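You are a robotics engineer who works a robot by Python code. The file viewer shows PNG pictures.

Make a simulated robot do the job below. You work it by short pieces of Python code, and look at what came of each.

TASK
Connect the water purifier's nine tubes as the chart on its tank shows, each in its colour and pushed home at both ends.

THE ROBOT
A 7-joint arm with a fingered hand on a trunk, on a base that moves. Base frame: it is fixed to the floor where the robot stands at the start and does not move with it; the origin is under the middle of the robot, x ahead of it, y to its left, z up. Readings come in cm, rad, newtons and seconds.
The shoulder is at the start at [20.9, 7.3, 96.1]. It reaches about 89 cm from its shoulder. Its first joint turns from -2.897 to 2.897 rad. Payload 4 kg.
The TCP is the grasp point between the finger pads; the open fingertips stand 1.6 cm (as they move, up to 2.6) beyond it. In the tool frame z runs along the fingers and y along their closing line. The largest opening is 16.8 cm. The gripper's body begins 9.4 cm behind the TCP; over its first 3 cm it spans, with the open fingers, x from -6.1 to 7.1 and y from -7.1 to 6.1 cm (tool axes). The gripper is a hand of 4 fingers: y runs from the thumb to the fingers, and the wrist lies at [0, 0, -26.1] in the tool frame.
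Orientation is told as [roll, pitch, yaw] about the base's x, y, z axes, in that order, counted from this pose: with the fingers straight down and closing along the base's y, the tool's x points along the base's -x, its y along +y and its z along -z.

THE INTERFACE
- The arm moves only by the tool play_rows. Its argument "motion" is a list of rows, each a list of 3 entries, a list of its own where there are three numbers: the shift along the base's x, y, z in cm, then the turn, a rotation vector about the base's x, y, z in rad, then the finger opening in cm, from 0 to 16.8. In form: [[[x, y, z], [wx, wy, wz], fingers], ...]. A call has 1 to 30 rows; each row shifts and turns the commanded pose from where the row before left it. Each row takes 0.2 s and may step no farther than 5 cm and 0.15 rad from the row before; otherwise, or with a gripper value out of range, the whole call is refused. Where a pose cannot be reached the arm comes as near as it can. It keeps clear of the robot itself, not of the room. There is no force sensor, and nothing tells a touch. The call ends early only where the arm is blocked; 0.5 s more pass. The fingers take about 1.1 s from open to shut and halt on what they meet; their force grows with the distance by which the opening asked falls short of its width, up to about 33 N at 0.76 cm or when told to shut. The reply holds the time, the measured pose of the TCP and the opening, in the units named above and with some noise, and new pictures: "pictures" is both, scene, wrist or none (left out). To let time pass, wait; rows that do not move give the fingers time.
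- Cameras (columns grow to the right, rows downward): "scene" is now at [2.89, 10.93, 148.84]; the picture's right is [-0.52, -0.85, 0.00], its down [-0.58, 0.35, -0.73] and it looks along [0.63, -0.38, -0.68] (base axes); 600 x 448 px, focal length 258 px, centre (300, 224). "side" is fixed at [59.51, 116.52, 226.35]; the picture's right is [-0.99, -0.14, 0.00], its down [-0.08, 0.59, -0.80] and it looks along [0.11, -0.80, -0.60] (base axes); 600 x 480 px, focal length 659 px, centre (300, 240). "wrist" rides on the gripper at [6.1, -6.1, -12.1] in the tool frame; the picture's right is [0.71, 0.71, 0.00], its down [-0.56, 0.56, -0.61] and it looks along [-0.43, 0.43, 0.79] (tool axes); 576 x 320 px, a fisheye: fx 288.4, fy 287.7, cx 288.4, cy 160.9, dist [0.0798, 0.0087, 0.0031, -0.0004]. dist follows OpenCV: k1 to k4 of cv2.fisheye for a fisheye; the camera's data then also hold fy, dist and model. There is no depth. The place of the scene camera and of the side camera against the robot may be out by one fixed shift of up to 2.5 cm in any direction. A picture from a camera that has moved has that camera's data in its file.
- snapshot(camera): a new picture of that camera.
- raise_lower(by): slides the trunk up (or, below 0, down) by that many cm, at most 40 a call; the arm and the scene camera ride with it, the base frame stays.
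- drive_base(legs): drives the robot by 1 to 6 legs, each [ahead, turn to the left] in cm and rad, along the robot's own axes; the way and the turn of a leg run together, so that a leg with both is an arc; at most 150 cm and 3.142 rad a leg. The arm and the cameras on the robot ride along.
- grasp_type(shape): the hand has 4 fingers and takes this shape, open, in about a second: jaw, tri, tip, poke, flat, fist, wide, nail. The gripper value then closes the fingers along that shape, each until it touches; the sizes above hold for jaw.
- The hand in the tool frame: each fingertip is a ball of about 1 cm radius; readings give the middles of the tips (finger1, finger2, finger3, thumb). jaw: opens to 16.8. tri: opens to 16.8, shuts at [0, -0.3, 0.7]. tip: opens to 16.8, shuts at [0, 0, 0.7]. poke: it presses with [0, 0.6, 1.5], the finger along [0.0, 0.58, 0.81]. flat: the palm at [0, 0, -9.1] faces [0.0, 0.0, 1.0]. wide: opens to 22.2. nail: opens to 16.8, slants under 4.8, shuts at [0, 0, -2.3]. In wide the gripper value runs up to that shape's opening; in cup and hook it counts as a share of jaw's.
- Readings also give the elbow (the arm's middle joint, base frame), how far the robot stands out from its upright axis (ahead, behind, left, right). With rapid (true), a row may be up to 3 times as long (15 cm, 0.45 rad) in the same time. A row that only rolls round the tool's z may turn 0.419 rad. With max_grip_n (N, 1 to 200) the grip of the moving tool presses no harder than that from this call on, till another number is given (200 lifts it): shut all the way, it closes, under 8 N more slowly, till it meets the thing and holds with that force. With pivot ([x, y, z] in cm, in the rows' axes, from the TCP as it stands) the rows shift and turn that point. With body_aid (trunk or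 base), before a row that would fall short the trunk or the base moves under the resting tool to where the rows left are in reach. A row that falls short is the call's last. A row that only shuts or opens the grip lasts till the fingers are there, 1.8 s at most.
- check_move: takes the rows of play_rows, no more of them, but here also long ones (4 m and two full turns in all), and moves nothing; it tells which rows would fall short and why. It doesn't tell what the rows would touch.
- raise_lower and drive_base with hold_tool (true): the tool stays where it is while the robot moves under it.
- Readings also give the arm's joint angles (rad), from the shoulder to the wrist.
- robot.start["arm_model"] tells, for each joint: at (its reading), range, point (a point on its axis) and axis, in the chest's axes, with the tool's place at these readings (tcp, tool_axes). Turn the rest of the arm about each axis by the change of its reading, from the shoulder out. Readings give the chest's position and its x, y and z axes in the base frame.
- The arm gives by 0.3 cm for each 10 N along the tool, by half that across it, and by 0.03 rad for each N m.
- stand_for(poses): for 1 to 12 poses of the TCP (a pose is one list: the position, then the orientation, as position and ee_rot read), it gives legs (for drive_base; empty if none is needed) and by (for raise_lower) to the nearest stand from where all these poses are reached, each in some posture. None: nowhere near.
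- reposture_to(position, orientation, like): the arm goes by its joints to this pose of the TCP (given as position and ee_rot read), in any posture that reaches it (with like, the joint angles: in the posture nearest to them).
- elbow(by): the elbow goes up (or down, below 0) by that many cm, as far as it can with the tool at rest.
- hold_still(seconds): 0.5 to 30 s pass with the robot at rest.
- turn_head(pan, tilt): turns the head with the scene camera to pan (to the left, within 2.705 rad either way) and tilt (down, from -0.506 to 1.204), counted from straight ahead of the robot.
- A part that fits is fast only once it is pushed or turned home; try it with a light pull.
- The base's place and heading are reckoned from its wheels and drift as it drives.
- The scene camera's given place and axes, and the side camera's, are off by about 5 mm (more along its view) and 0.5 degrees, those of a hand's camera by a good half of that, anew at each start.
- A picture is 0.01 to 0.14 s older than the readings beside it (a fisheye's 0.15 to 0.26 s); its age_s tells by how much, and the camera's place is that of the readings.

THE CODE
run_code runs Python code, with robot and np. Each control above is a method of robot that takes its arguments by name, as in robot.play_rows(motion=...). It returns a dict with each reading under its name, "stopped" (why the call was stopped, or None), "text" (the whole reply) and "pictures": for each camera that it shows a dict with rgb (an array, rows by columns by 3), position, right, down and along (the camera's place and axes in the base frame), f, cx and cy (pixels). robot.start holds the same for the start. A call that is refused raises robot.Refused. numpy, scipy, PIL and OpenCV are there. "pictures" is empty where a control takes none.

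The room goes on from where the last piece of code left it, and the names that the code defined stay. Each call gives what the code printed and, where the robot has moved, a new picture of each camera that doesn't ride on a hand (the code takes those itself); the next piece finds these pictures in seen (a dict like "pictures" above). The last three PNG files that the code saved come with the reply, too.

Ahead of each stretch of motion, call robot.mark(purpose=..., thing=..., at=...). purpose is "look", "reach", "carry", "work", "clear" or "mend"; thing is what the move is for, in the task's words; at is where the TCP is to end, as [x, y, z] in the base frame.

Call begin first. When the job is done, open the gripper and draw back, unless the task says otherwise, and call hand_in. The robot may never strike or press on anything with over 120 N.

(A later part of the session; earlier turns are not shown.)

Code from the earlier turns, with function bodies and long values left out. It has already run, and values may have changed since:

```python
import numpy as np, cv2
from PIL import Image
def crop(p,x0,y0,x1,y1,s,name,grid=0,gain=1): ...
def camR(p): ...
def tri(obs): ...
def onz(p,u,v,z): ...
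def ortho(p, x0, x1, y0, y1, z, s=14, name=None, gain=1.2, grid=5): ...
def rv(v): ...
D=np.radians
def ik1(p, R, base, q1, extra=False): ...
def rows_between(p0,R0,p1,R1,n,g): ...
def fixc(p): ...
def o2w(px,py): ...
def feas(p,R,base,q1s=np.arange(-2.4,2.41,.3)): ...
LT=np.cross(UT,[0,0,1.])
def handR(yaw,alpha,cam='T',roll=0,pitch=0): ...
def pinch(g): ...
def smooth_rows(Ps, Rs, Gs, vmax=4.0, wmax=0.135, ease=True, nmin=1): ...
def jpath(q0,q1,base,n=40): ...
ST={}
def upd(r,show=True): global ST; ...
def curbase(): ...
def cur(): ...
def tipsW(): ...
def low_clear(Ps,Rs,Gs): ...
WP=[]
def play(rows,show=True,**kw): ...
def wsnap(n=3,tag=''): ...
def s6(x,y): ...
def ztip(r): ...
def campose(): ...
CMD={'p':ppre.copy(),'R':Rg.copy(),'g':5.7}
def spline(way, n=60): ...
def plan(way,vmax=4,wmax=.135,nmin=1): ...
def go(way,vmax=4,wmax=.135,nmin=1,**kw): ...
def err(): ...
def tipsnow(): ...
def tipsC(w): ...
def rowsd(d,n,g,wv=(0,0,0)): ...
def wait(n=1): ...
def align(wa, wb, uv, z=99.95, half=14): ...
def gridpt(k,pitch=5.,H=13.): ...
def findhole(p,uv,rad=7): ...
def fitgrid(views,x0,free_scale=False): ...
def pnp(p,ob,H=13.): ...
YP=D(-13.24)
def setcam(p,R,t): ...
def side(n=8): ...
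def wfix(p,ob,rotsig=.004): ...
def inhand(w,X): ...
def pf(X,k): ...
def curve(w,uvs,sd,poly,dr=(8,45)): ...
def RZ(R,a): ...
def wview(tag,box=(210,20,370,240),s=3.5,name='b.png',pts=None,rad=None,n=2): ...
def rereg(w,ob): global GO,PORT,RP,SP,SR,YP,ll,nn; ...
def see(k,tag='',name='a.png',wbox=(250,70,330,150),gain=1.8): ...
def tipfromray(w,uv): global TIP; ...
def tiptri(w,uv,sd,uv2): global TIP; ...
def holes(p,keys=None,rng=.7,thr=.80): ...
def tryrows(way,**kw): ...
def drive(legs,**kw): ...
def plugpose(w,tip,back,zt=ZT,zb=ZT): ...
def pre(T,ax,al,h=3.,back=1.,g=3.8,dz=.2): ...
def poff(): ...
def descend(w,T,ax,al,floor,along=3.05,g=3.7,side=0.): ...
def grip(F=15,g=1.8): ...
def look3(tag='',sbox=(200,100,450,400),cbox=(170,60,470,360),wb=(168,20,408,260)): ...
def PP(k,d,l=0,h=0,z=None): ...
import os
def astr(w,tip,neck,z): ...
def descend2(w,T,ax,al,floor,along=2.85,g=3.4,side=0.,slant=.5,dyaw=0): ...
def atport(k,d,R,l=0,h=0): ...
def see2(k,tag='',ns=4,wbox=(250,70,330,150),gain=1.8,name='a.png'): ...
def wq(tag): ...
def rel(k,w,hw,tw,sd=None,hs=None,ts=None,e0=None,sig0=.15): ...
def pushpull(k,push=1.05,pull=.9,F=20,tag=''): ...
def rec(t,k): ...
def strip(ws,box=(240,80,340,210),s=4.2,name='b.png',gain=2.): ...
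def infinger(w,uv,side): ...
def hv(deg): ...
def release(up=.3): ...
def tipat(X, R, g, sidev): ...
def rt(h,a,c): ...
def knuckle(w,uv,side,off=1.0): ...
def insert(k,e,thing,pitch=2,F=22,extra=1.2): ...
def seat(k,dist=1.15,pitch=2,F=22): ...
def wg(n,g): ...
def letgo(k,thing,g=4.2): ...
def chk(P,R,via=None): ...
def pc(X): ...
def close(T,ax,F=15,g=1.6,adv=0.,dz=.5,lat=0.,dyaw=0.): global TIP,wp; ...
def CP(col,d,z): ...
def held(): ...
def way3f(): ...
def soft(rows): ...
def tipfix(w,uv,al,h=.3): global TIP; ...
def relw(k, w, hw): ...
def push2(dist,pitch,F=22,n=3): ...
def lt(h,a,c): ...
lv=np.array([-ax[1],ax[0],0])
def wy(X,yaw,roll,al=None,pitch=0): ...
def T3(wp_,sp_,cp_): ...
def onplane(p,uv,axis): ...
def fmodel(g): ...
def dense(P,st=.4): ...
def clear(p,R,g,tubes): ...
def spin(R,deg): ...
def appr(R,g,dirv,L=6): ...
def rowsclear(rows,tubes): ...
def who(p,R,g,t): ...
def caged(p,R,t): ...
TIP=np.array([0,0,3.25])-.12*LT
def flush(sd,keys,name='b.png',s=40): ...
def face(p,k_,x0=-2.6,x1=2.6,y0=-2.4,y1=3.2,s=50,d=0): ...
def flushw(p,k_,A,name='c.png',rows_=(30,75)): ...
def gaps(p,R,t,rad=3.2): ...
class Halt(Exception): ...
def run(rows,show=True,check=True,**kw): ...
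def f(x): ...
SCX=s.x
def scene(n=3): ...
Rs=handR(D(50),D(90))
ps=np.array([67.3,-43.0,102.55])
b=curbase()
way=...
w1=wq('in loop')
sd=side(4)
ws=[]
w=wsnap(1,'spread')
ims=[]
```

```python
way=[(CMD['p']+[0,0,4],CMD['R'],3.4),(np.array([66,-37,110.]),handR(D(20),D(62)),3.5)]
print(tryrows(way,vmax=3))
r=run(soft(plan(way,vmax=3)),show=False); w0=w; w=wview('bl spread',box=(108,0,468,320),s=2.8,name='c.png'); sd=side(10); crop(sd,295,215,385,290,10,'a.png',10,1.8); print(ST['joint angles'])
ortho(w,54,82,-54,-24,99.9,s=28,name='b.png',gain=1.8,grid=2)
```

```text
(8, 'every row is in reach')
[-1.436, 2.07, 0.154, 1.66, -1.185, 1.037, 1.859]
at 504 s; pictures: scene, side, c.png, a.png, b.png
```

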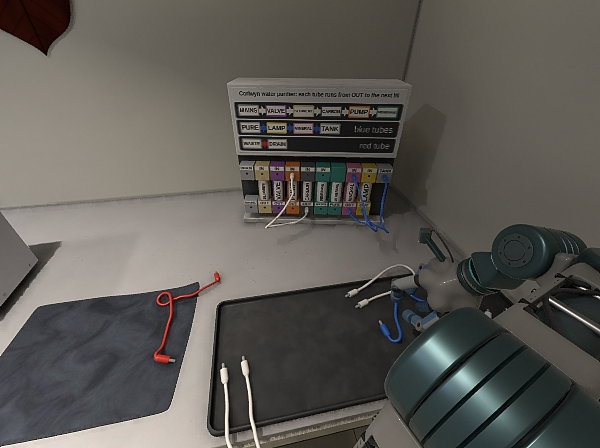

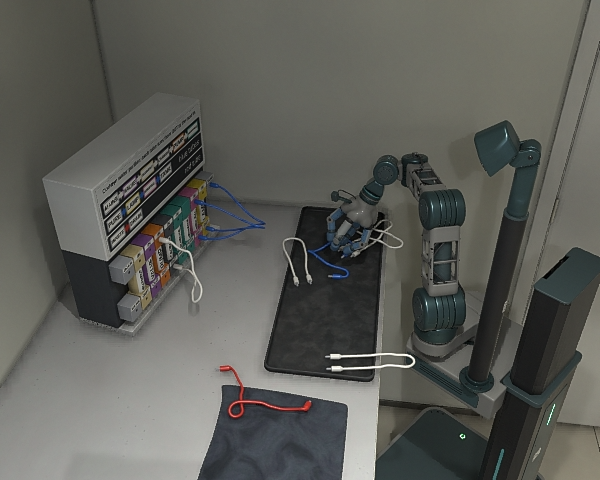

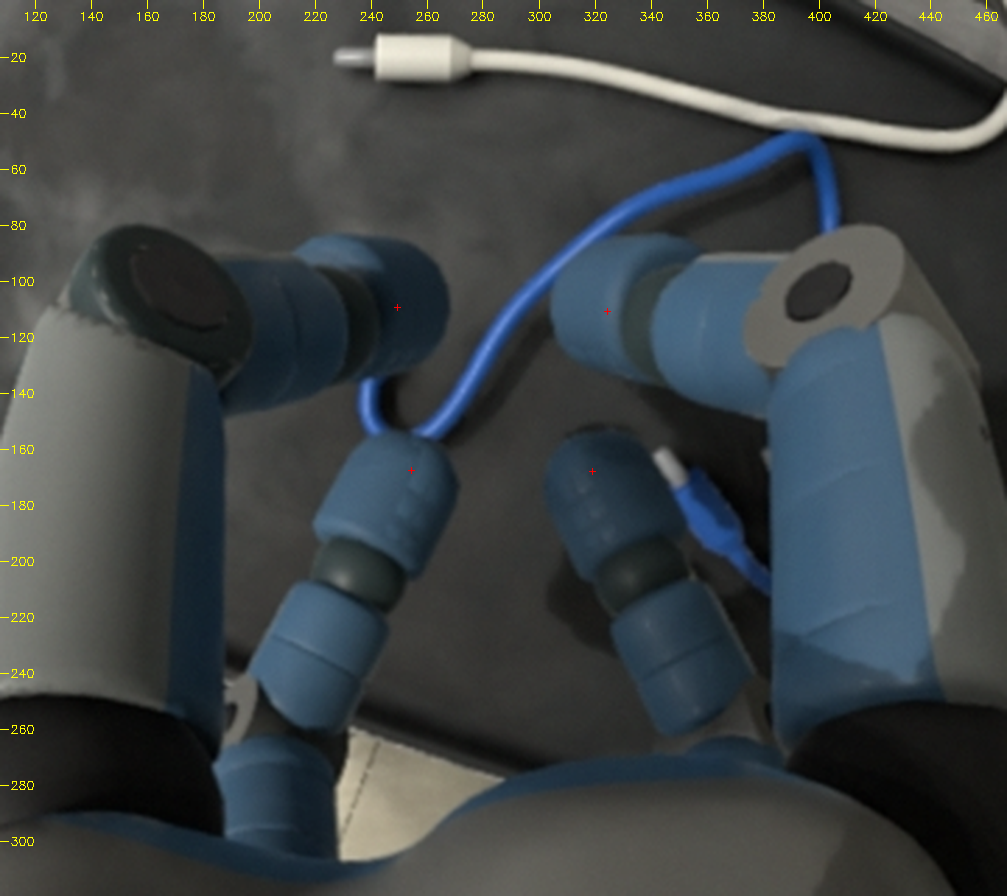

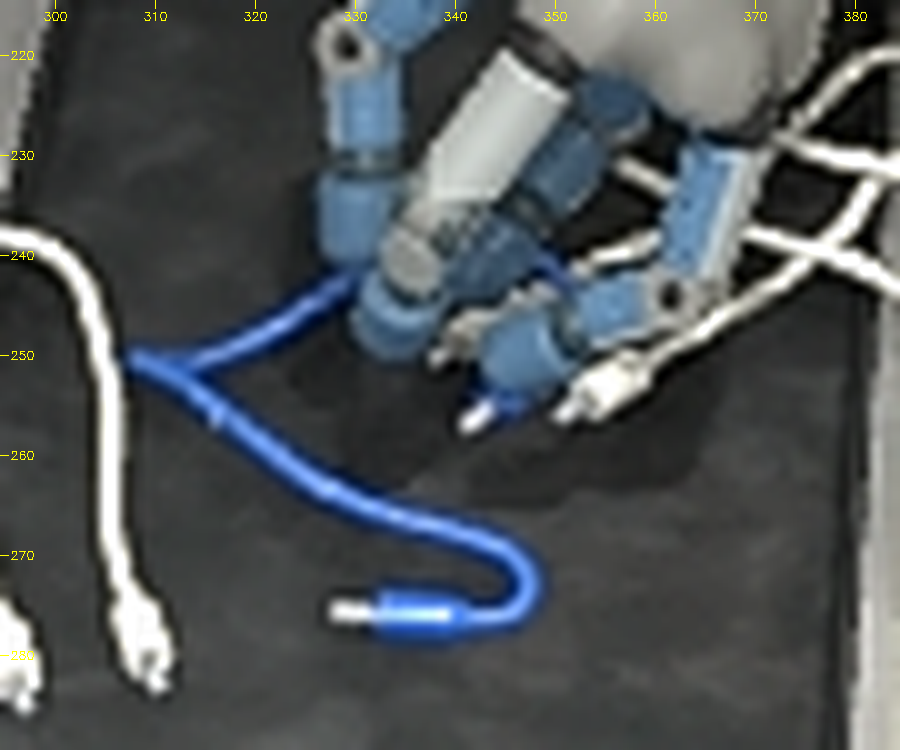

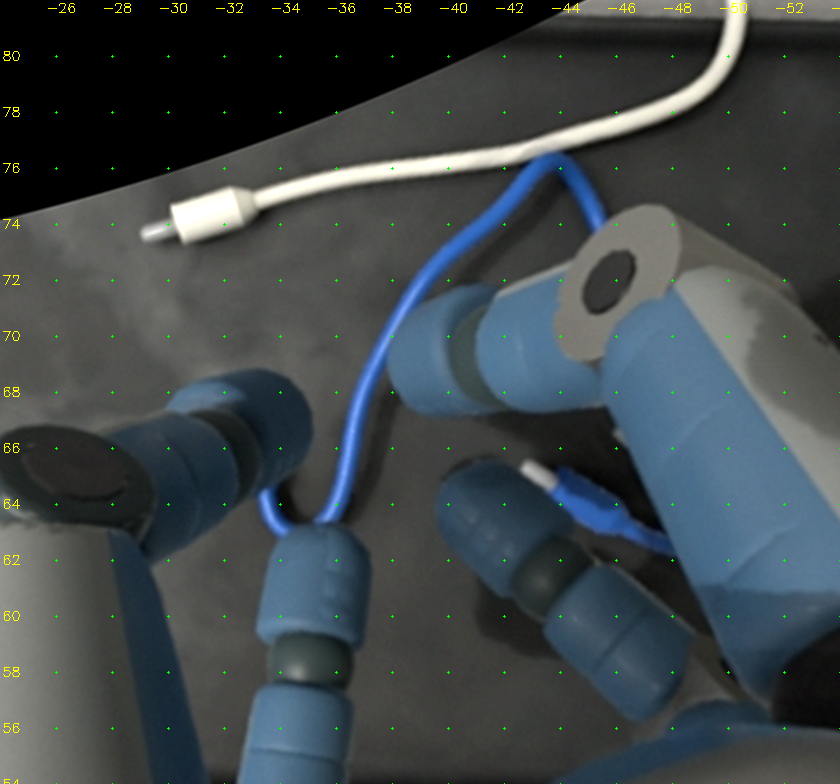

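```python
P2t,e=tri([(w0,252,138),(w,343,160),(sd,340.8,257.3)]); print(P2t.round(2),e); P2n,e=tri([(w0,272,190),(w,368,195)]); print(P2n.round(2),e,np.linalg.norm(P2n-P2t))
P2s,e=tri([(w0,269.5,180),(w,363,188)]); print(P2s.round(2),e)
P1n,e=tri([(w0,126,40),(sd,341,276.2)]); print(P1n.round(2),e)
pB=[(341,276.2),(345,276),(347.5,274),(347.5,272),(345,269),(340,267),(333,265),(326,262.5),(318,256),(312,251.7),(308,250.3)]
print(curve(w,[(238,142),(241,152),(250,156),(262,153),(275,137),(290,110),(310,90),(335,73),(365,60),(390,49)],sd,pB,(15,35)).round(1))
print(onz(sd,327.7,275.6,100.15),onz(sd,341,276.2,100.15))
for yw in (20,35,50,60):
    for al in (35,45,55):
        f=feas(np.array([63.7,-44.8,101.5]),handR(D(yw),D(al)),b); print(yw,al,[(float(x[0]),float(x[1])) for x in f[:4]])
```

```text
[ 65.48 -42.49 100.4 ] [0.25, 0.08, 0.27]
[ 63.52 -45.93 100.88] [0.24, 0.24] 3.9964513194066957
[ 63.93 -45.28 100.76] [0.22, 0.22]
[ 64.66 -33.65 100.24] [0.32, 0.32]
[[ 63.9 -33.6 100.2]
 [ 63.5 -34.2 101.8]
 [ 63.1 -34.9 100.2]
 [ 63.8 -35.8 100.9]
 [ 65.5 -36.4 101.2]
 [ 67.9 -36.8 101.5]
 [ 70.  -37.8 101.6]
 [ 71.9 -39.1 102.1]
 [ 73.7 -41.  102. ]
 [ 75.6 -42.8 101.5]]
[ 68.85 -33.24 100.15] [ 64.92 -33.48 100.15]
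20 35 [(0.53, 1.8), (0.32, 2.1), (0.3, 1.5), (0.21, -0.6)]
20 45 [(0.48, 1.8), (0.42, 1.5), (0.34, -0.9), (0.24, 2.1)]
20 55 [(0.58, 1.5), (0.45, -0.9), (0.39, 1.8), (0.36, 1.2)]
35 35 [(0.5, 1.5), (0.47, 1.8), (0.4, 2.1), (0.31, 1.2)]
35 45 [(0.62, 1.5), (0.57, 1.8), (0.39, 1.2), (0.32, 2.1)]
35 55 [(0.74, 1.5), (0.5, 1.2), (0.48, 1.8), (0.4, -0.6)]
50 35 [(0.32, 0.9), (0.32, 1.2), (0.29, 1.5), (0.24, 0.6)]
50 45 [(0.47, 1.2), (0.43, 1.5), (0.41, 0.9), (0.31, 1.8)]
50 55 [(0.63, 1.2), (0.57, 1.5), (0.47, 0.9), (0.42, 1.8)]
60 35 [(0.22, 0.9), (0.21, 0.6), (0.18, 0.3), (0.18, 1.2)]
60 45 [(0.36, 0.9), (0.35, 0.6), (0.33, 1.2), (0.32, 0.3)]
60 55 [(0.53, 0.9), (0.5, 1.2), (0.43, 0.6), (0.38, -0.3)]
at 504 s; pictures: none, as the robot has not moved
```

```python
AL=52; T=np.array([68.95,-33.3,100.15]); ax=hv(3)
pp,Rg,g=pre(T,ax,AL,h=2.6,back=1.2,g=3.2); R2=handR(D(3),D(88)); G=T-3*ax
print(tryrows([(pp,Rg,g),(G+[0,0,1.3],Rg,g),(G+[.5,0,3],R2,g)],vmax=2.5))
robot.mark(purpose='reach',thing='last blue tube, hooked plug',at=list(G+[0,0,1.3]))
r=go([(pp,Rg,g)],vmax=2.2,show=False); w=wview('pre P1',box=(210,40,390,240),s=4.4,name='c.png'); print(ST['joint angles'])
```

```text
(10, 'every row is in reach')
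[-1.529, 2.189, -0.093, 2.255, -0.836, 0.62, 1.625]
at 505 s; pictures: scene, side, c.png
```

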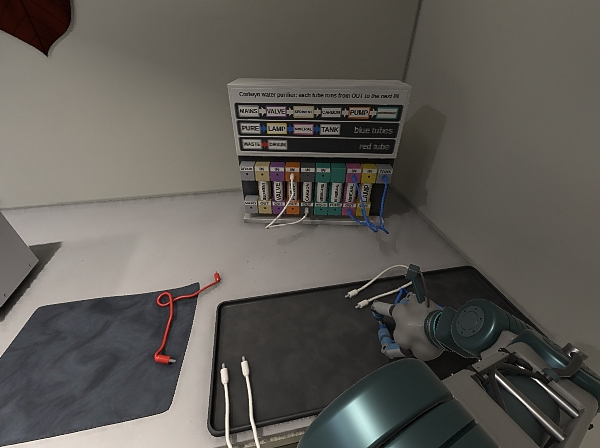

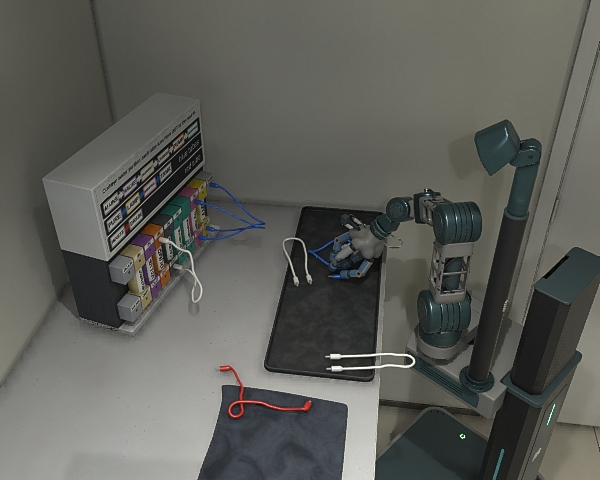

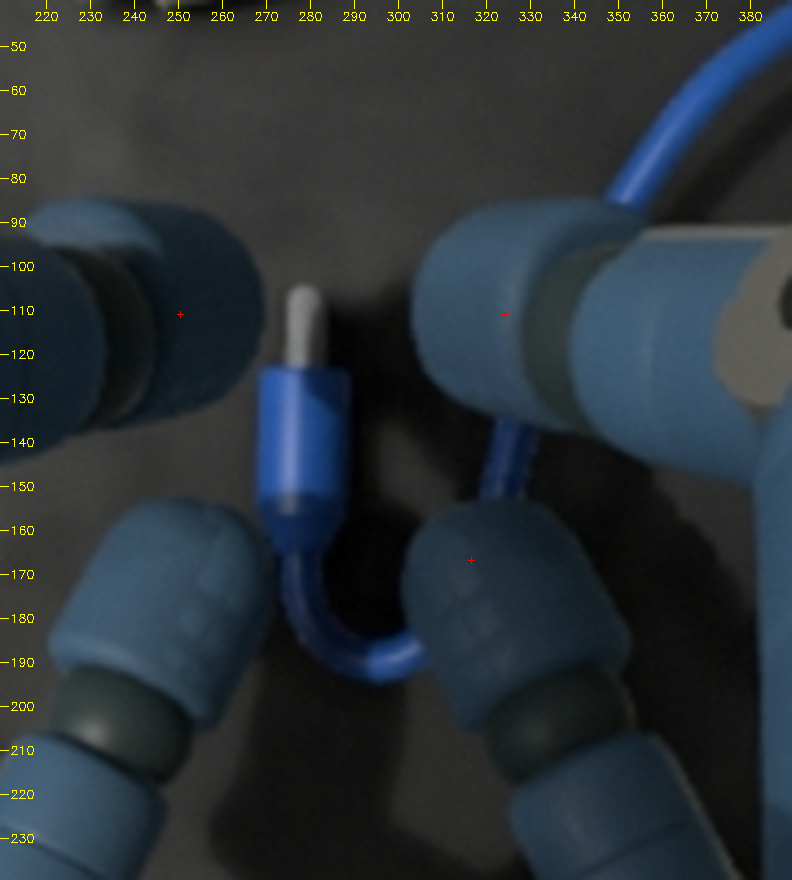

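```python
T,ax=plugpose(w,(279,104.5),(277.5,165),100.15,100.15)
descend2(w,T,ax,AL,99.45,along=2.6,g=2.7,side=.1,slant=.1)
w=wview('astride',name='c.png'); print(tipsC(w).round(2))
```

```text
tip [ 68.48 -32.91 100.15] len 4.06 heading 1.9
[[ 68.43 -34.42 102.66]
 [ 65.93 -34.49 100.73]
 [ 65.78 -31.34 100.56]
 [ 68.39 -31.25 102.64]]
at 506 s; pictures: scene, side, c.png
```

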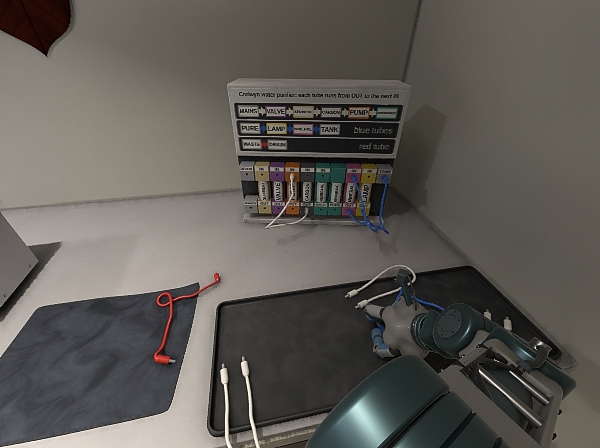

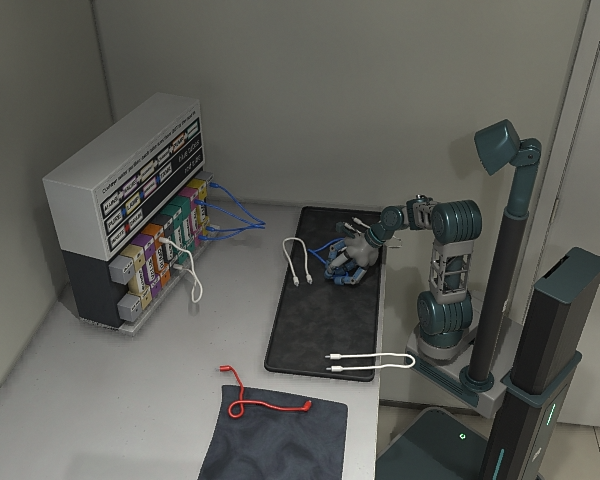

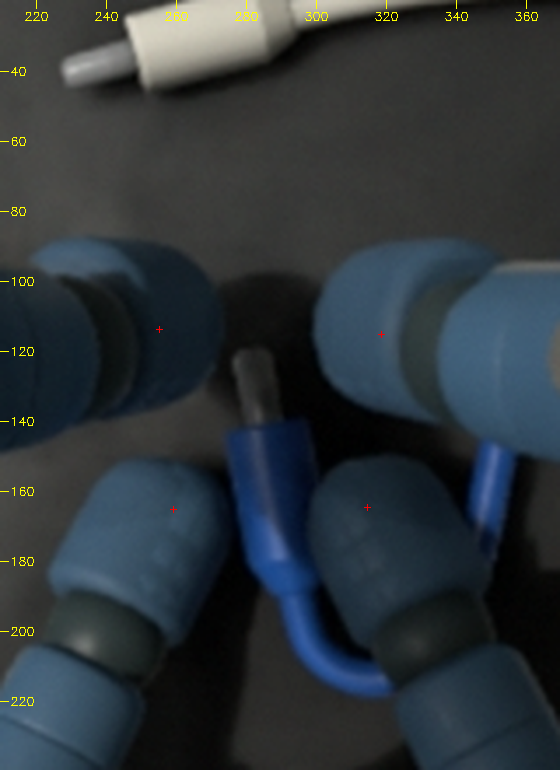

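```python
T,ax=astr(w,(281.5,119.5),(292,188),100.15)
axh=close(T,ax,F=18,g=1.0,adv=0,dz=.42,lat=0,dyaw=3); assert held()
def pivot(Pw,wv,n,g,d=(0,0,0)):
    rows=[]; p=CMD['p'].copy(); Pw=np.array(Pw,float); wv=np.array(wv,float)
    for i in range(1,n+1):
        q=Pw+rv(wv*i/n)@(CMD['p']-Pw)+np.array(d)*i/n; rows.append([[float(x) for x in q-p],[float(x)/n for x in wv],float(g)]); p=q
    return rows
Tw=CMD['p']+CMD['R']@TIP; lv=CMD['R']@LT; print(Tw)
robot.mark(purpose='mend',thing='last blue tube, tip its plug nose-down',at=list(Tw+[-1.5,0,3]))
run(pivot(Tw,lv*D(36),6,CMD['g'],(0,0,-.1))+wait(1),show=False); held(); w1=wq('tipped'); sd=side(3)
strip([wp,w1],(220,80,360,240),3.6); crop(sd,295,215,385,290,10,'a.png',10,1.8); print(ST['joint angles'])
```

```text
tip [ 68.5  -32.51 100.15] len 4.07 heading 10.7
along 2.68 lat -0.1 h 0.49
along 2.27 h 0.5 g 1.51 [[0.56, -0.53, 0.28], [-0.99, -1.02, 0.53], [-1.07, 1.07, 0.52], [0.65, 0.72, 0.3]] TIP [0.56 0.27 2.15] [282.56 118.75]
t 507.6 d 2.09 g 1.51
Traceback (most recent call last):
  File "code237", line 2, in <module>
    axh=close(T,ax,F=18,g=1.0,adv=0,dz=.42,lat=0,dyaw=3); assert held()
                                                                 ~~~~^^
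AssertionError
at 508 s; pictures: scene, side
```

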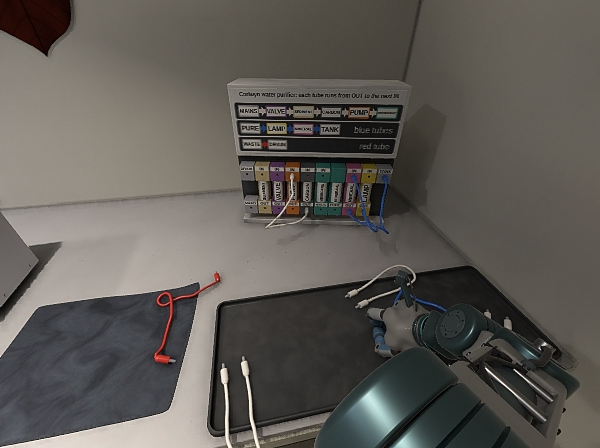

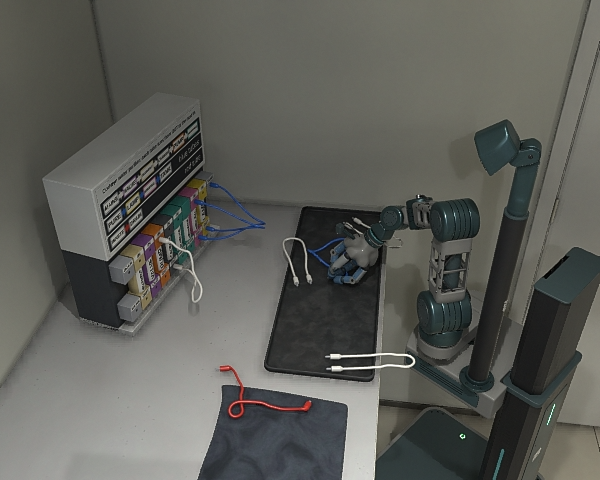

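```python
print(tipsC(wp).round(2), wp['pt']-CMD['p'])
run(rowsd([0,0,0],1,2.7)+wg(1,2.7),show=False,check=False); w=wview('astride',name='c.png'); print(tipsC(w).round(2),w['pt']-CMD['p']); crop(wp,220,80,360,240,4,'b.png',10,2)
```

```text
[[ 67.41 -33.4  101.82]
 [ 66.39 -33.97 100.67]
 [ 66.15 -31.9  100.62]
 [ 67.4  -32.14 101.86]] [-0.07 -0.25  0.04]
[[ 68.63 -34.29 102.55]
 [ 66.14 -34.36 100.75]
 [ 65.94 -31.48 100.76]
 [ 68.43 -31.16 102.64]] [ 0.03 -0.2   0.41]
at 509 s; pictures: scene, side, c.png, b.png
```

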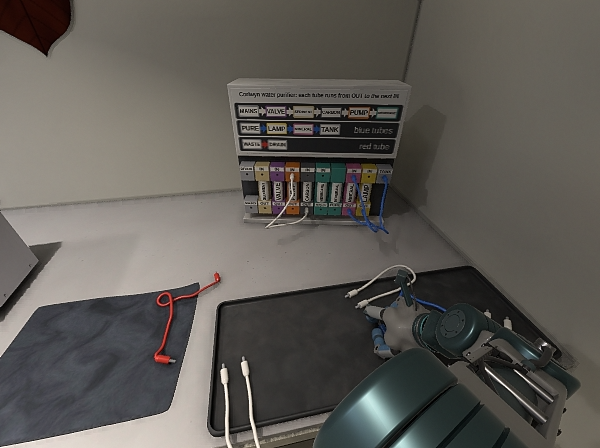

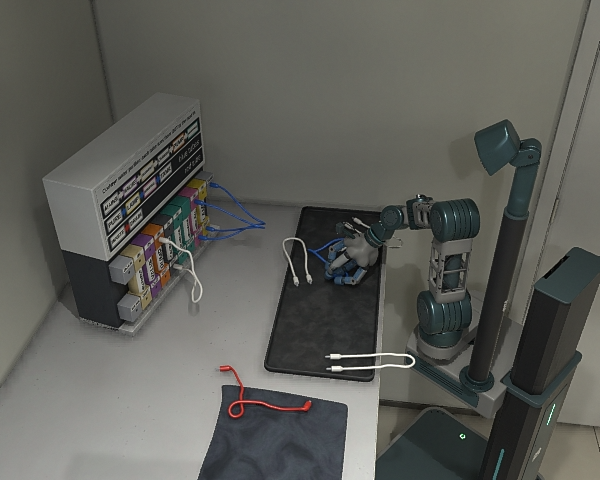

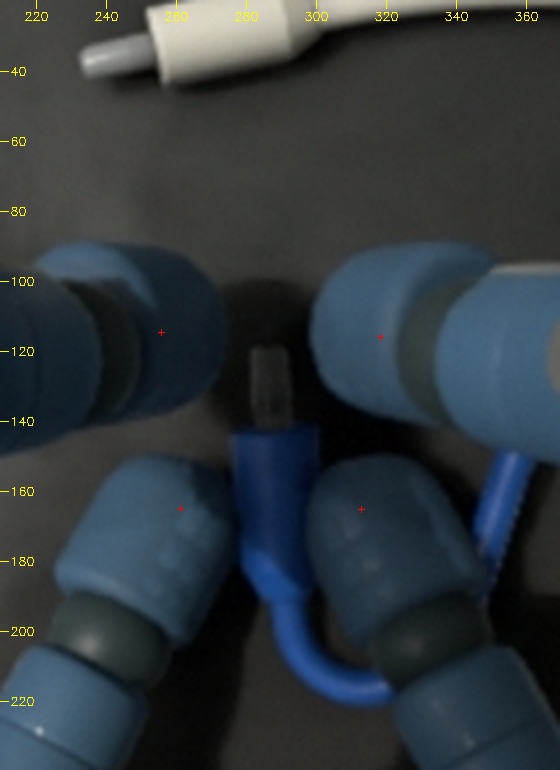

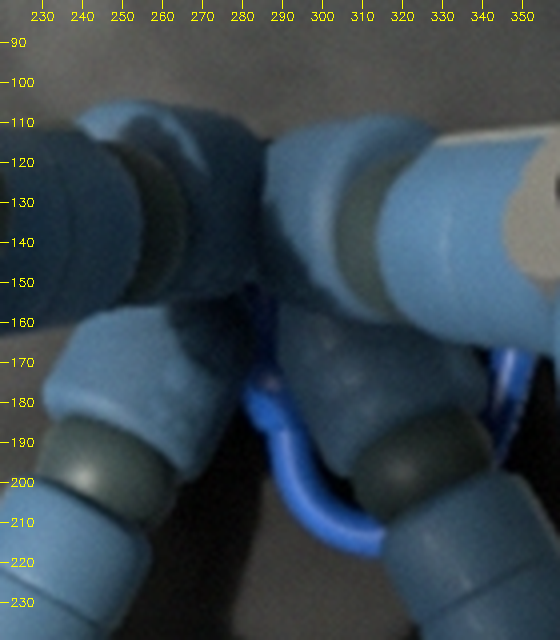

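```python
def pivot(Pw,wv,n,g,d=(0,0,0)):
    rows=[]; p=CMD['p'].copy(); Pw=np.array(Pw,float); wv=np.array(wv,float)
    for i in range(1,n+1):
        q=Pw+rv(wv*i/n)@(CMD['p']-Pw)+np.array(d)*i/n; rows.append([[float(x) for x in q-p],[float(x)/n for x in wv],float(g)]); p=q
    return rows
f=np.array(ST['fingertips']); m=CMD['p']+CMD['R']@((f[1]+f[2])/2); lv=CMD['R']@LT
run(pivot(m,-lv*D(11),2,2.9,np.array([-.3,0,.38]))+wg(1,2.9),show=False); AL=41
w=wview('astride',name='c.png'); print(tipsC(w).round(2),w['pt']-CMD['p'],ST['joint angles'])
```

```text
[[ 67.97 -34.42 103.22]
 [ 65.75 -34.68 100.57]
 [ 65.45 -31.16 100.55]
 [ 67.64 -31.07 103.28]] [-0.04 -0.2   0.2 ] [-1.522, 2.323, 0.016, 2.412, -0.97, 0.412, 1.379]
at 510 s; pictures: scene, side, c.png
```

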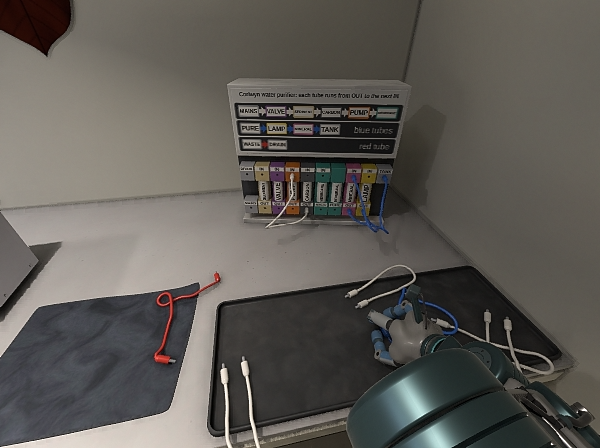

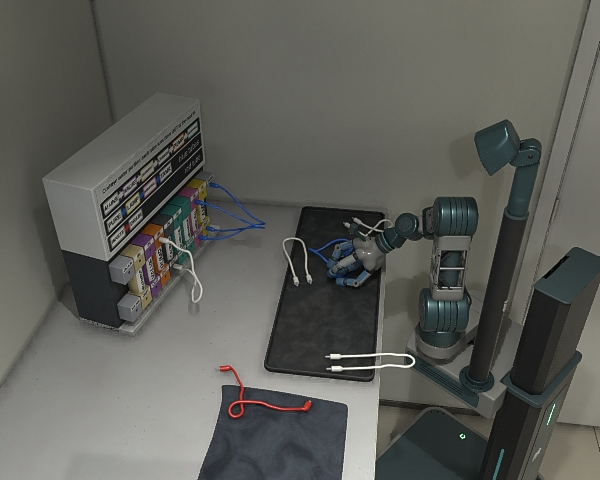

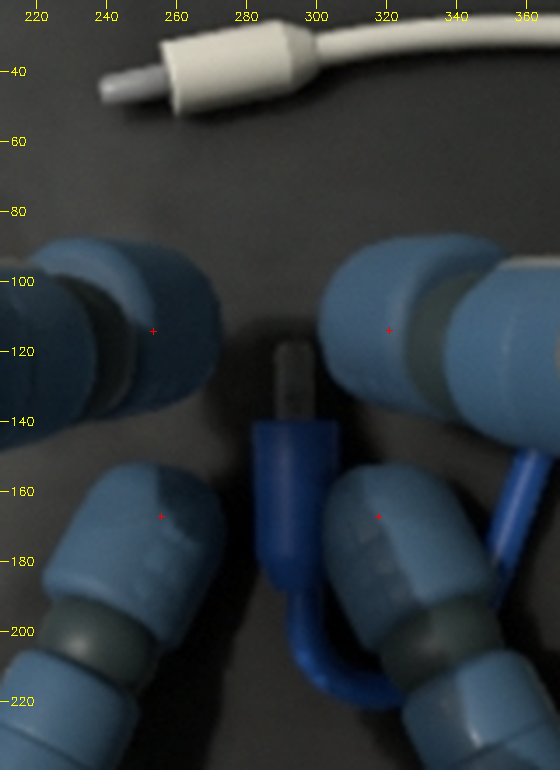

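```python
T,ax=astr(w,(294,117.5),(295,188),100.15)
axh=close(T,ax,F=18,g=1.0,adv=-.3,dz=.33,lat=-.35,dyaw=0)
if held():
    Tw=CMD['p']+CMD['R']@TIP; lv=CMD['R']@LT; print(Tw)
    robot.mark(purpose='mend',thing='last blue tube, tip its plug nose-down',at=list(Tw+[-1.5,0,3]))
    run(pivot(Tw,lv*D(38),6,CMD['g'],(0,0,.05))+wait(1),show=False); held(); w1=wq('tipped'); sd=side(3)
    strip([wp,w1],(220,80,360,240),3.6); crop(sd,295,215,385,290,10,'a.png',10,1.8); print(ST['joint angles'])
else: crop(wp,220,80,360,240,4,'b.png',10,2)
```

```text
tip [ 68.78 -33.1  100.15] len 4.31 heading 5.4
along 3.15 lat -0.47 h 0.41
along 3.08 h 0.43 g 1.57 [[0.52, -0.56, 0.31], [-1.2, -1.2, 0.55], [-1.1, 1.18, 0.56], [0.76, 0.76, 0.26]] TIP [0.65 0.03 3.07] [286.83 109.79]
t 511.2 d 2.39 g 1.57
[ 68.74 -32.8  100.31]
t 513.2 d 2.08 g 1.55
[-1.487, 1.618, 0.044, 1.913, -0.29, 1.038, 1.754]
at 514 s; pictures: scene, side, b.png, a.png
```

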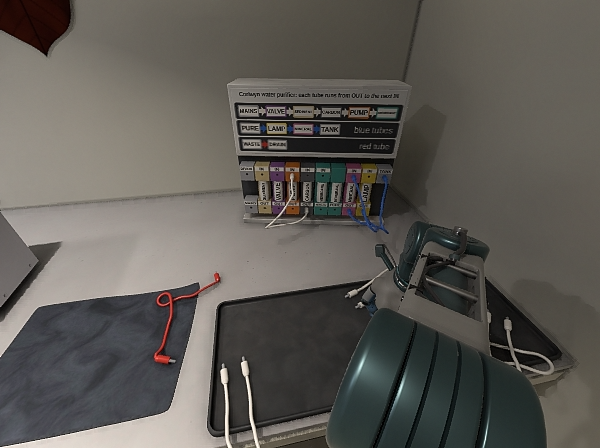

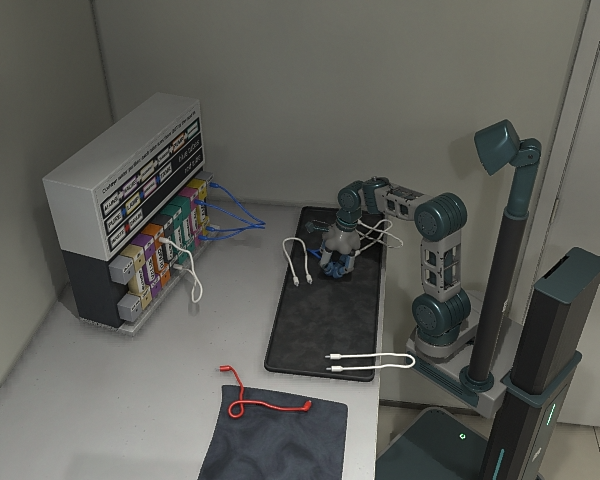

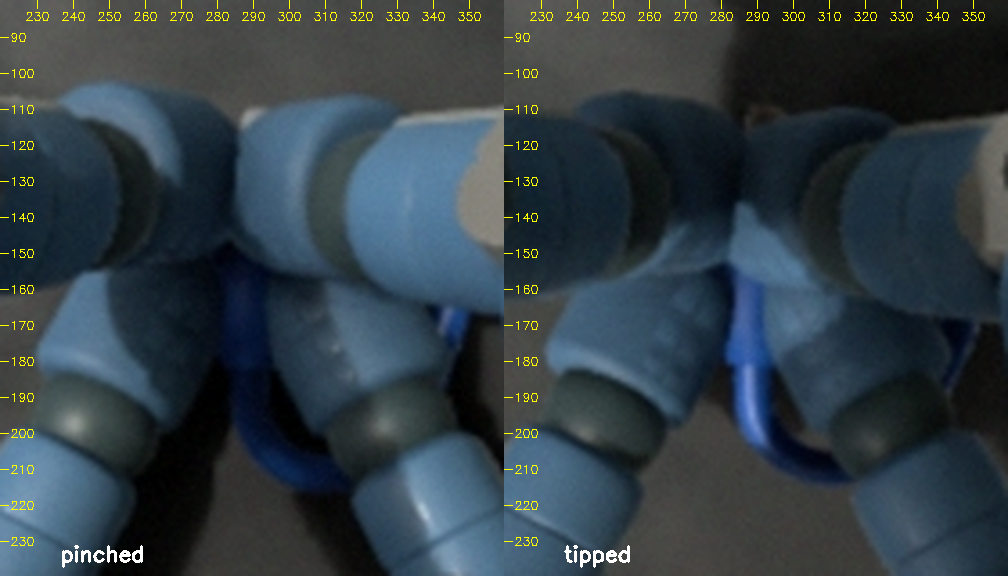

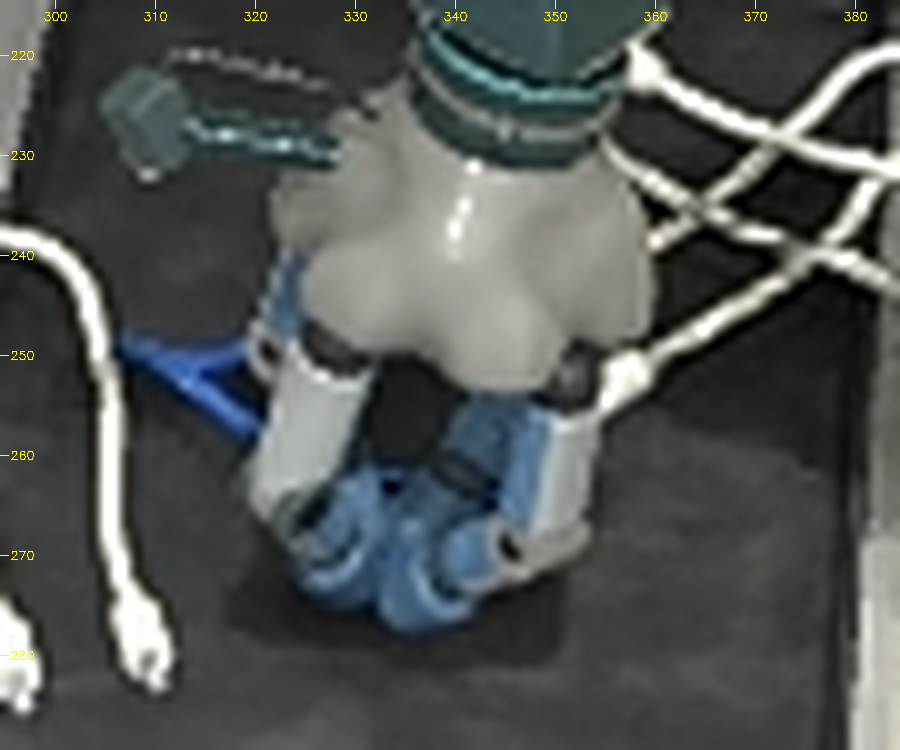

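```python
z_=CMD['R'][:,2]
run(rowsd([0,0,0],1,3.0)+wg(1,3.0)+rowsd(-z_*1.5,1,3.2)+rowsd(-z_*2.0,1,3.4)+wg(1,3.4),show=False,check=False)
w0=w; w=wview('set',box=(210,40,390,240),s=4.4,name='c.png'); sd=side(10); crop(sd,305,245,365,290,16,'a.png',5,1.8)
```

```text
at 516 s; pictures: scene, side, c.png, a.png
```

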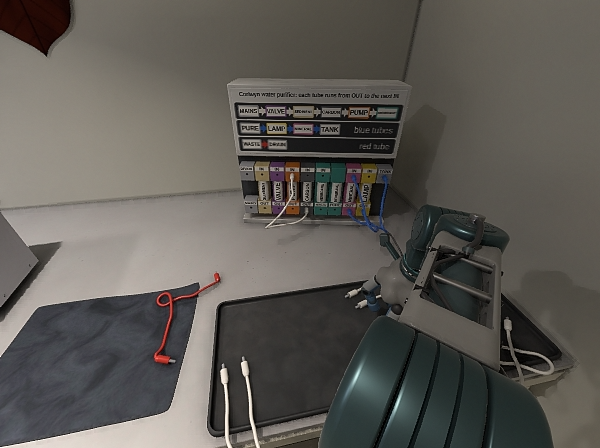

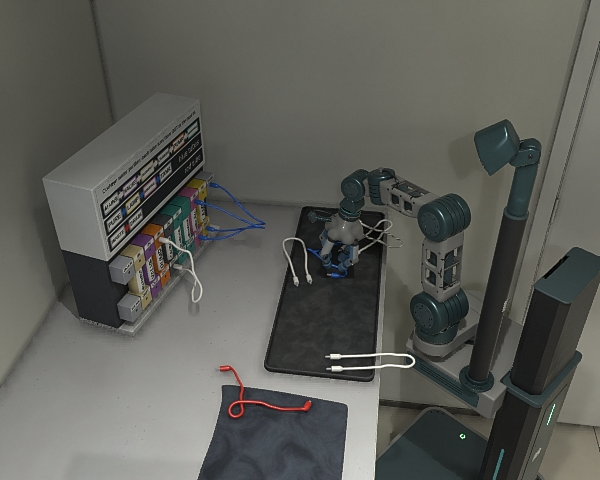

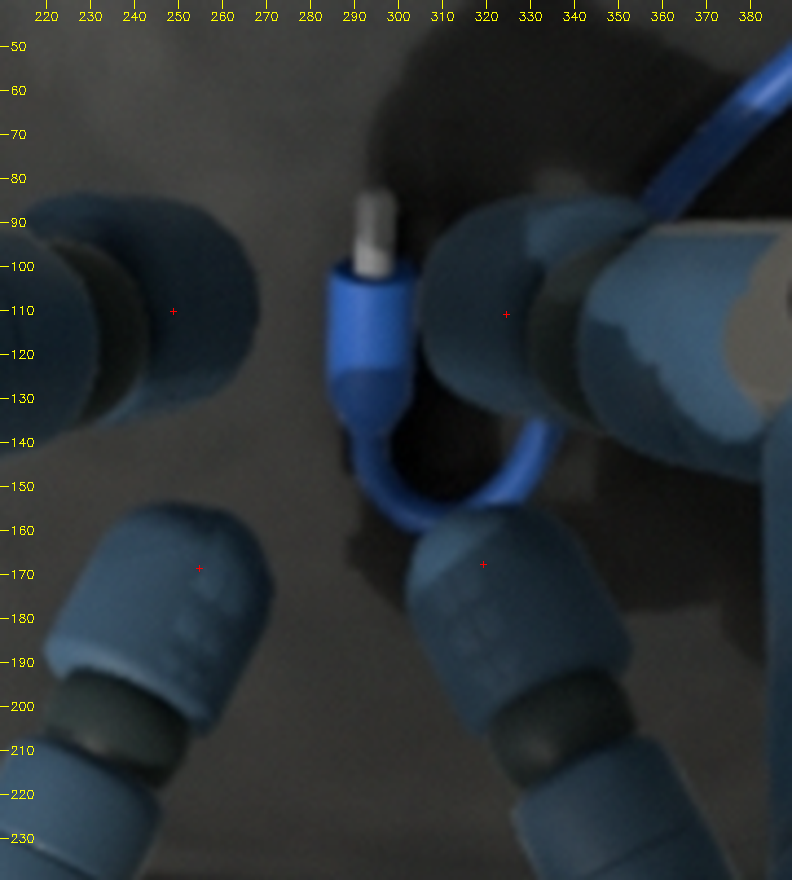

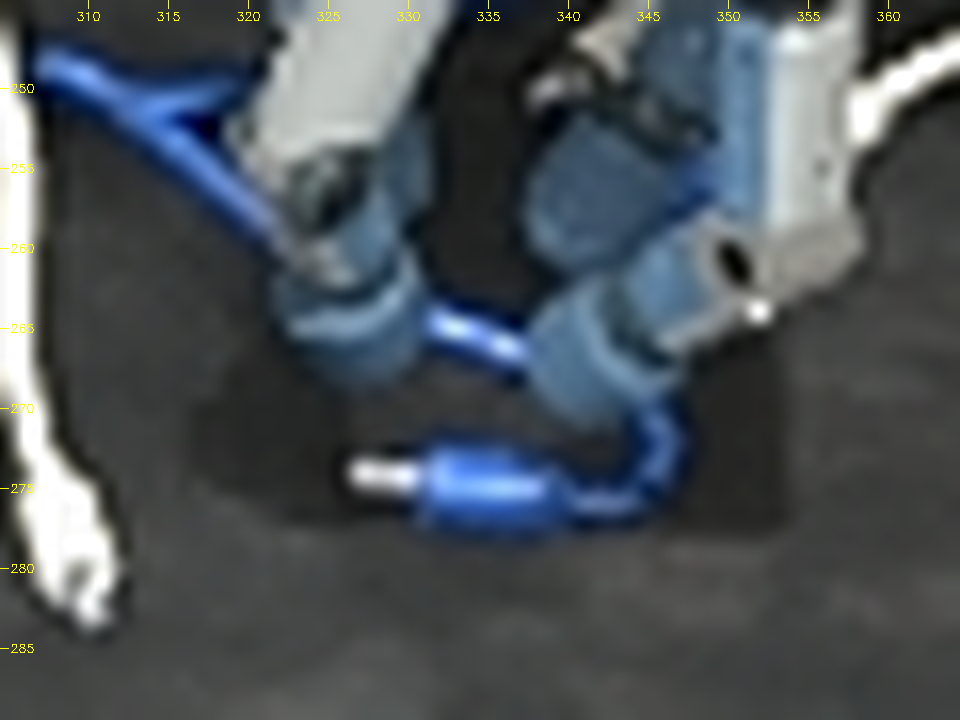

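```python
sc=scene(6); sd=side(12); crop(sc,245,165,345,245,10,'b.png',10,1.3); crop(sd,140,220,220,315,10,'a.png',10,1.3); crop(sd,270,225,325,295,13,'c.png',5,1.5)
```

```text
at 516 s; pictures: b.png, a.png, c.png
```

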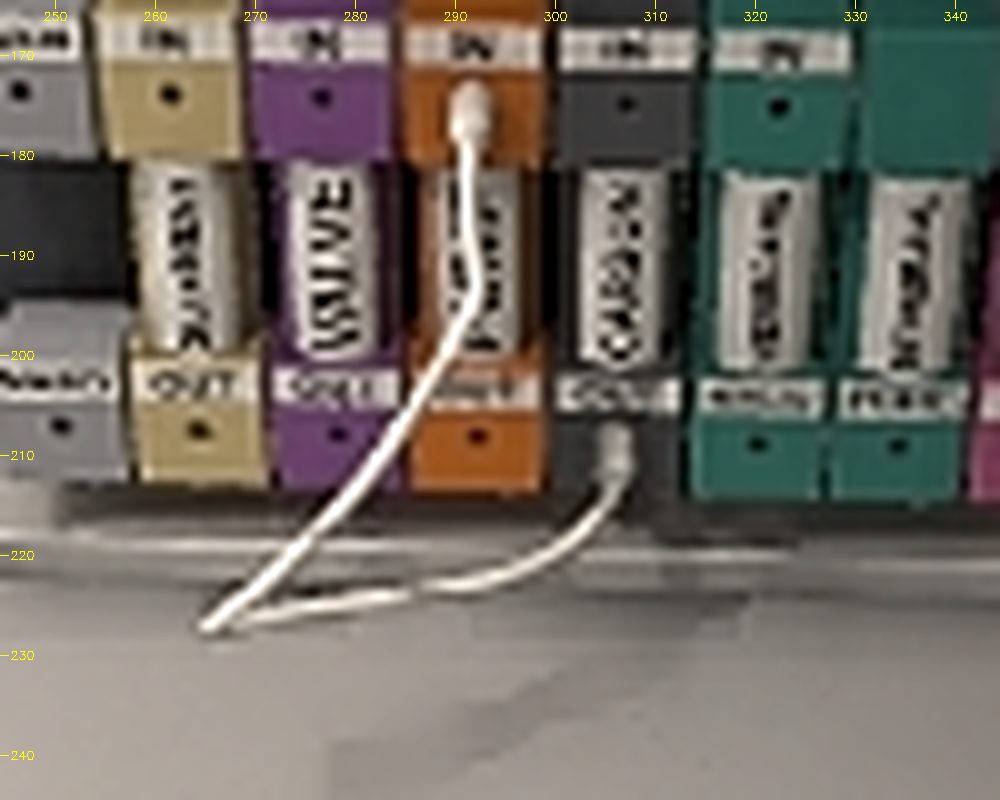

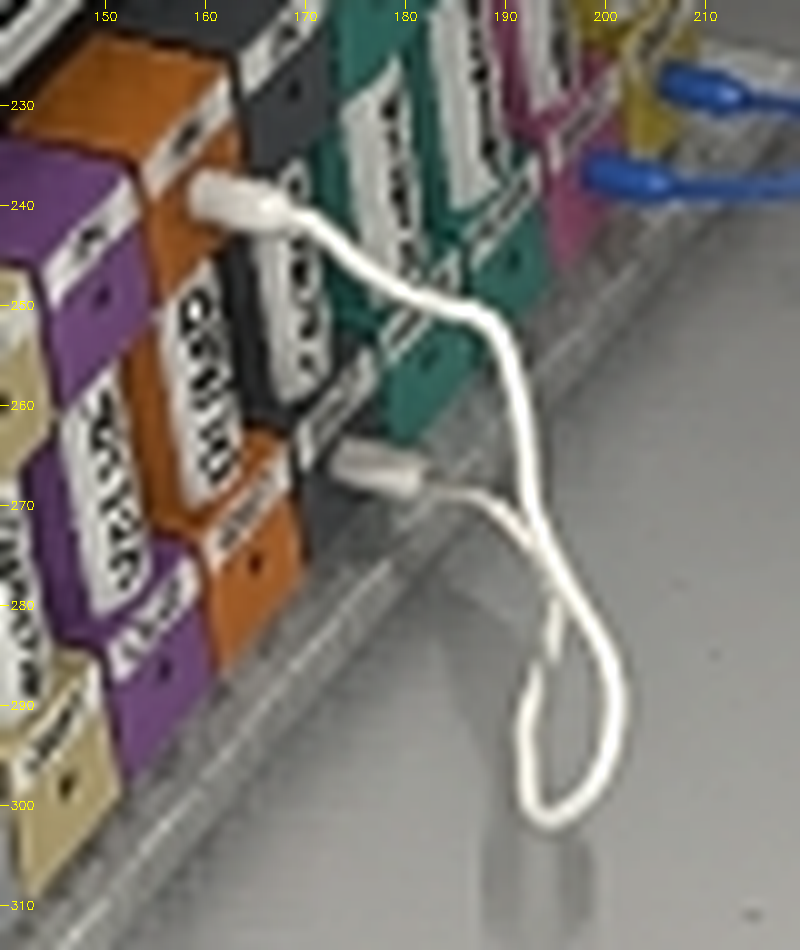

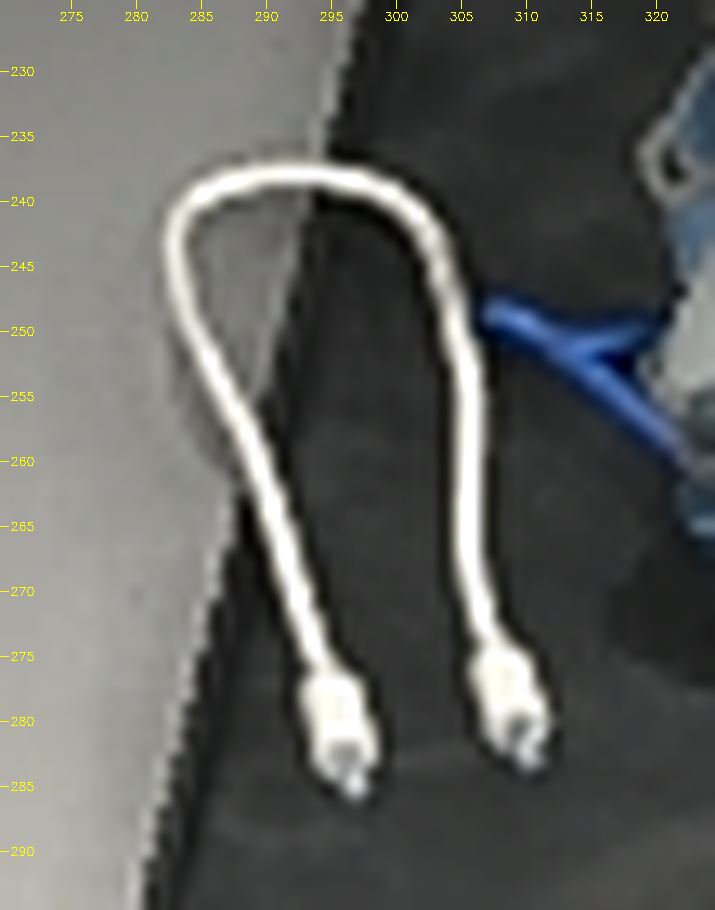

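```python
pu=[(169,241),(173,244),(178,248),(184,250),(188,251.5),(190.5,256),(192,264),(193.5,272),(197,279),(200.5,286),(201,292),(199,298),(194.5,301.5)]
U=curve(sc,[(291,180),(291,186),(292,193),(288,200),(283,209),(277,217),(270,223.5),(265,227)],sd,pu,(60,120)); print(pc(U))
pl=[(182,268),(187,269),(191,272),(194.5,277),(195,282),(193,288),(192,294),(192.5,299.5),(194.5,301.5)]
L=curve(sc,[(305,214),(300,220),(293,222.8),(285,224),(277,225),(270,226)],sd,pl,(60,120)); print(pc(L))
WD=dense(np.vstack([[PP('t3',2.8)],U,L[::-1],[PP('b4',2.8)]]))
sc0=setcam(seen['scene'],camR(seen['scene'])@rv(SCX[3:]),seen['scene']['position']+SCX[:3])
wv=[p for p in WP if p['tag']=='bl laid'][-1]
p1=[(288.5,257),(285,250),(283,244),(284.5,240),(288,238.3),(293,237.8),(298,238.7),(302,241.5),(304,247),(305.5,255)]
print(curve(wv,[(262,88),(280,69),(297,58),(312,54),(327,60),(333,72)],sd,p1,(25,55)).round(1))
b=curbase()
for nm,P,R in (('cage',(83,-49,102),handR(D(100),D(85))),('park45',(66,-14,103),handR(D(-10),D(45))),('park60',(66,-14,103),handR(D(-10),D(60))),('grip',(83,-17,101),handR(D(-10),D(30))),('t5',PP('t5',3),handR(YP,0)),('b3',PP('b3',4,h=1.5),handR(YP,D(35))),('b0',PP('b0',4,h=1.5),handR(YP,D(35))),('b0 h',PP('b0',2),handR(YP,0))):
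    print(nm,sorted([(float(x[1]),float(x[0])) for x in feas(np.array(P,float),R,b)]))
```

```text
[[  3.    3.4 118.8]
 [  3.    5.1 117.5]
 [  3.1   7.9 116.6]
 [  2.9   9.6 115. ]
 [  2.6  10.7 112.4]
 [  2.2  13.  110.9]
 [  1.8  14.7 109.6]
 [  1.5  14.1 107.8]]
[[  3.9   3.8 106.2]
 [  3.6   7.3 106. ]
 [  3.2   9.  106. ]
 [  2.6   9.8 106. ]
 [  2.1  10.9 106.3]
 [  1.7  12.1 106.8]]
[[ 77.8 -37.8 109.1]
 [ 80.4 -40.8 107.4]
 [ 82.7 -43.9 104.4]
 [ 83.8 -46.7 102. ]
 [ 82.6 -48.9 101.1]
 [ 80.4 -49.2 101.1]]
cage [(-0.9, 0.3), (-0.6, 0.35), (-0.3, 0.17), (-0.0, 0.2), (0.3, 0.33)]
park45 [(-2.4, 0.17), (-0.3, 0.05), (-0.0, 0.2)]
park60 [(-2.4, 0.46), (-2.1, 0.27), (-1.8, 0.1)]
grip [(-2.4, 0.46), (-2.1, 0.42), (-1.8, 0.21), (-1.5, 0.03), (-0.3, 0.14)]
t5 [(-1.8, 0.65), (-1.5, 1.04), (-1.2, 0.98), (-0.9, 0.85), (-0.6, 0.84), (-0.3, 0.86), (-0.0, 0.79), (0.3, 0.75)]
b3 [(-1.5, 0.54), (-1.2, 0.85), (-0.9, 0.96), (-0.6, 0.9), (-0.3, 0.67)]
b0 []
b0 h [(-1.5, 0.1), (-1.2, 0.45), (-0.9, 0.39)]
at 516 s; pictures: none, as the robot has not moved
```

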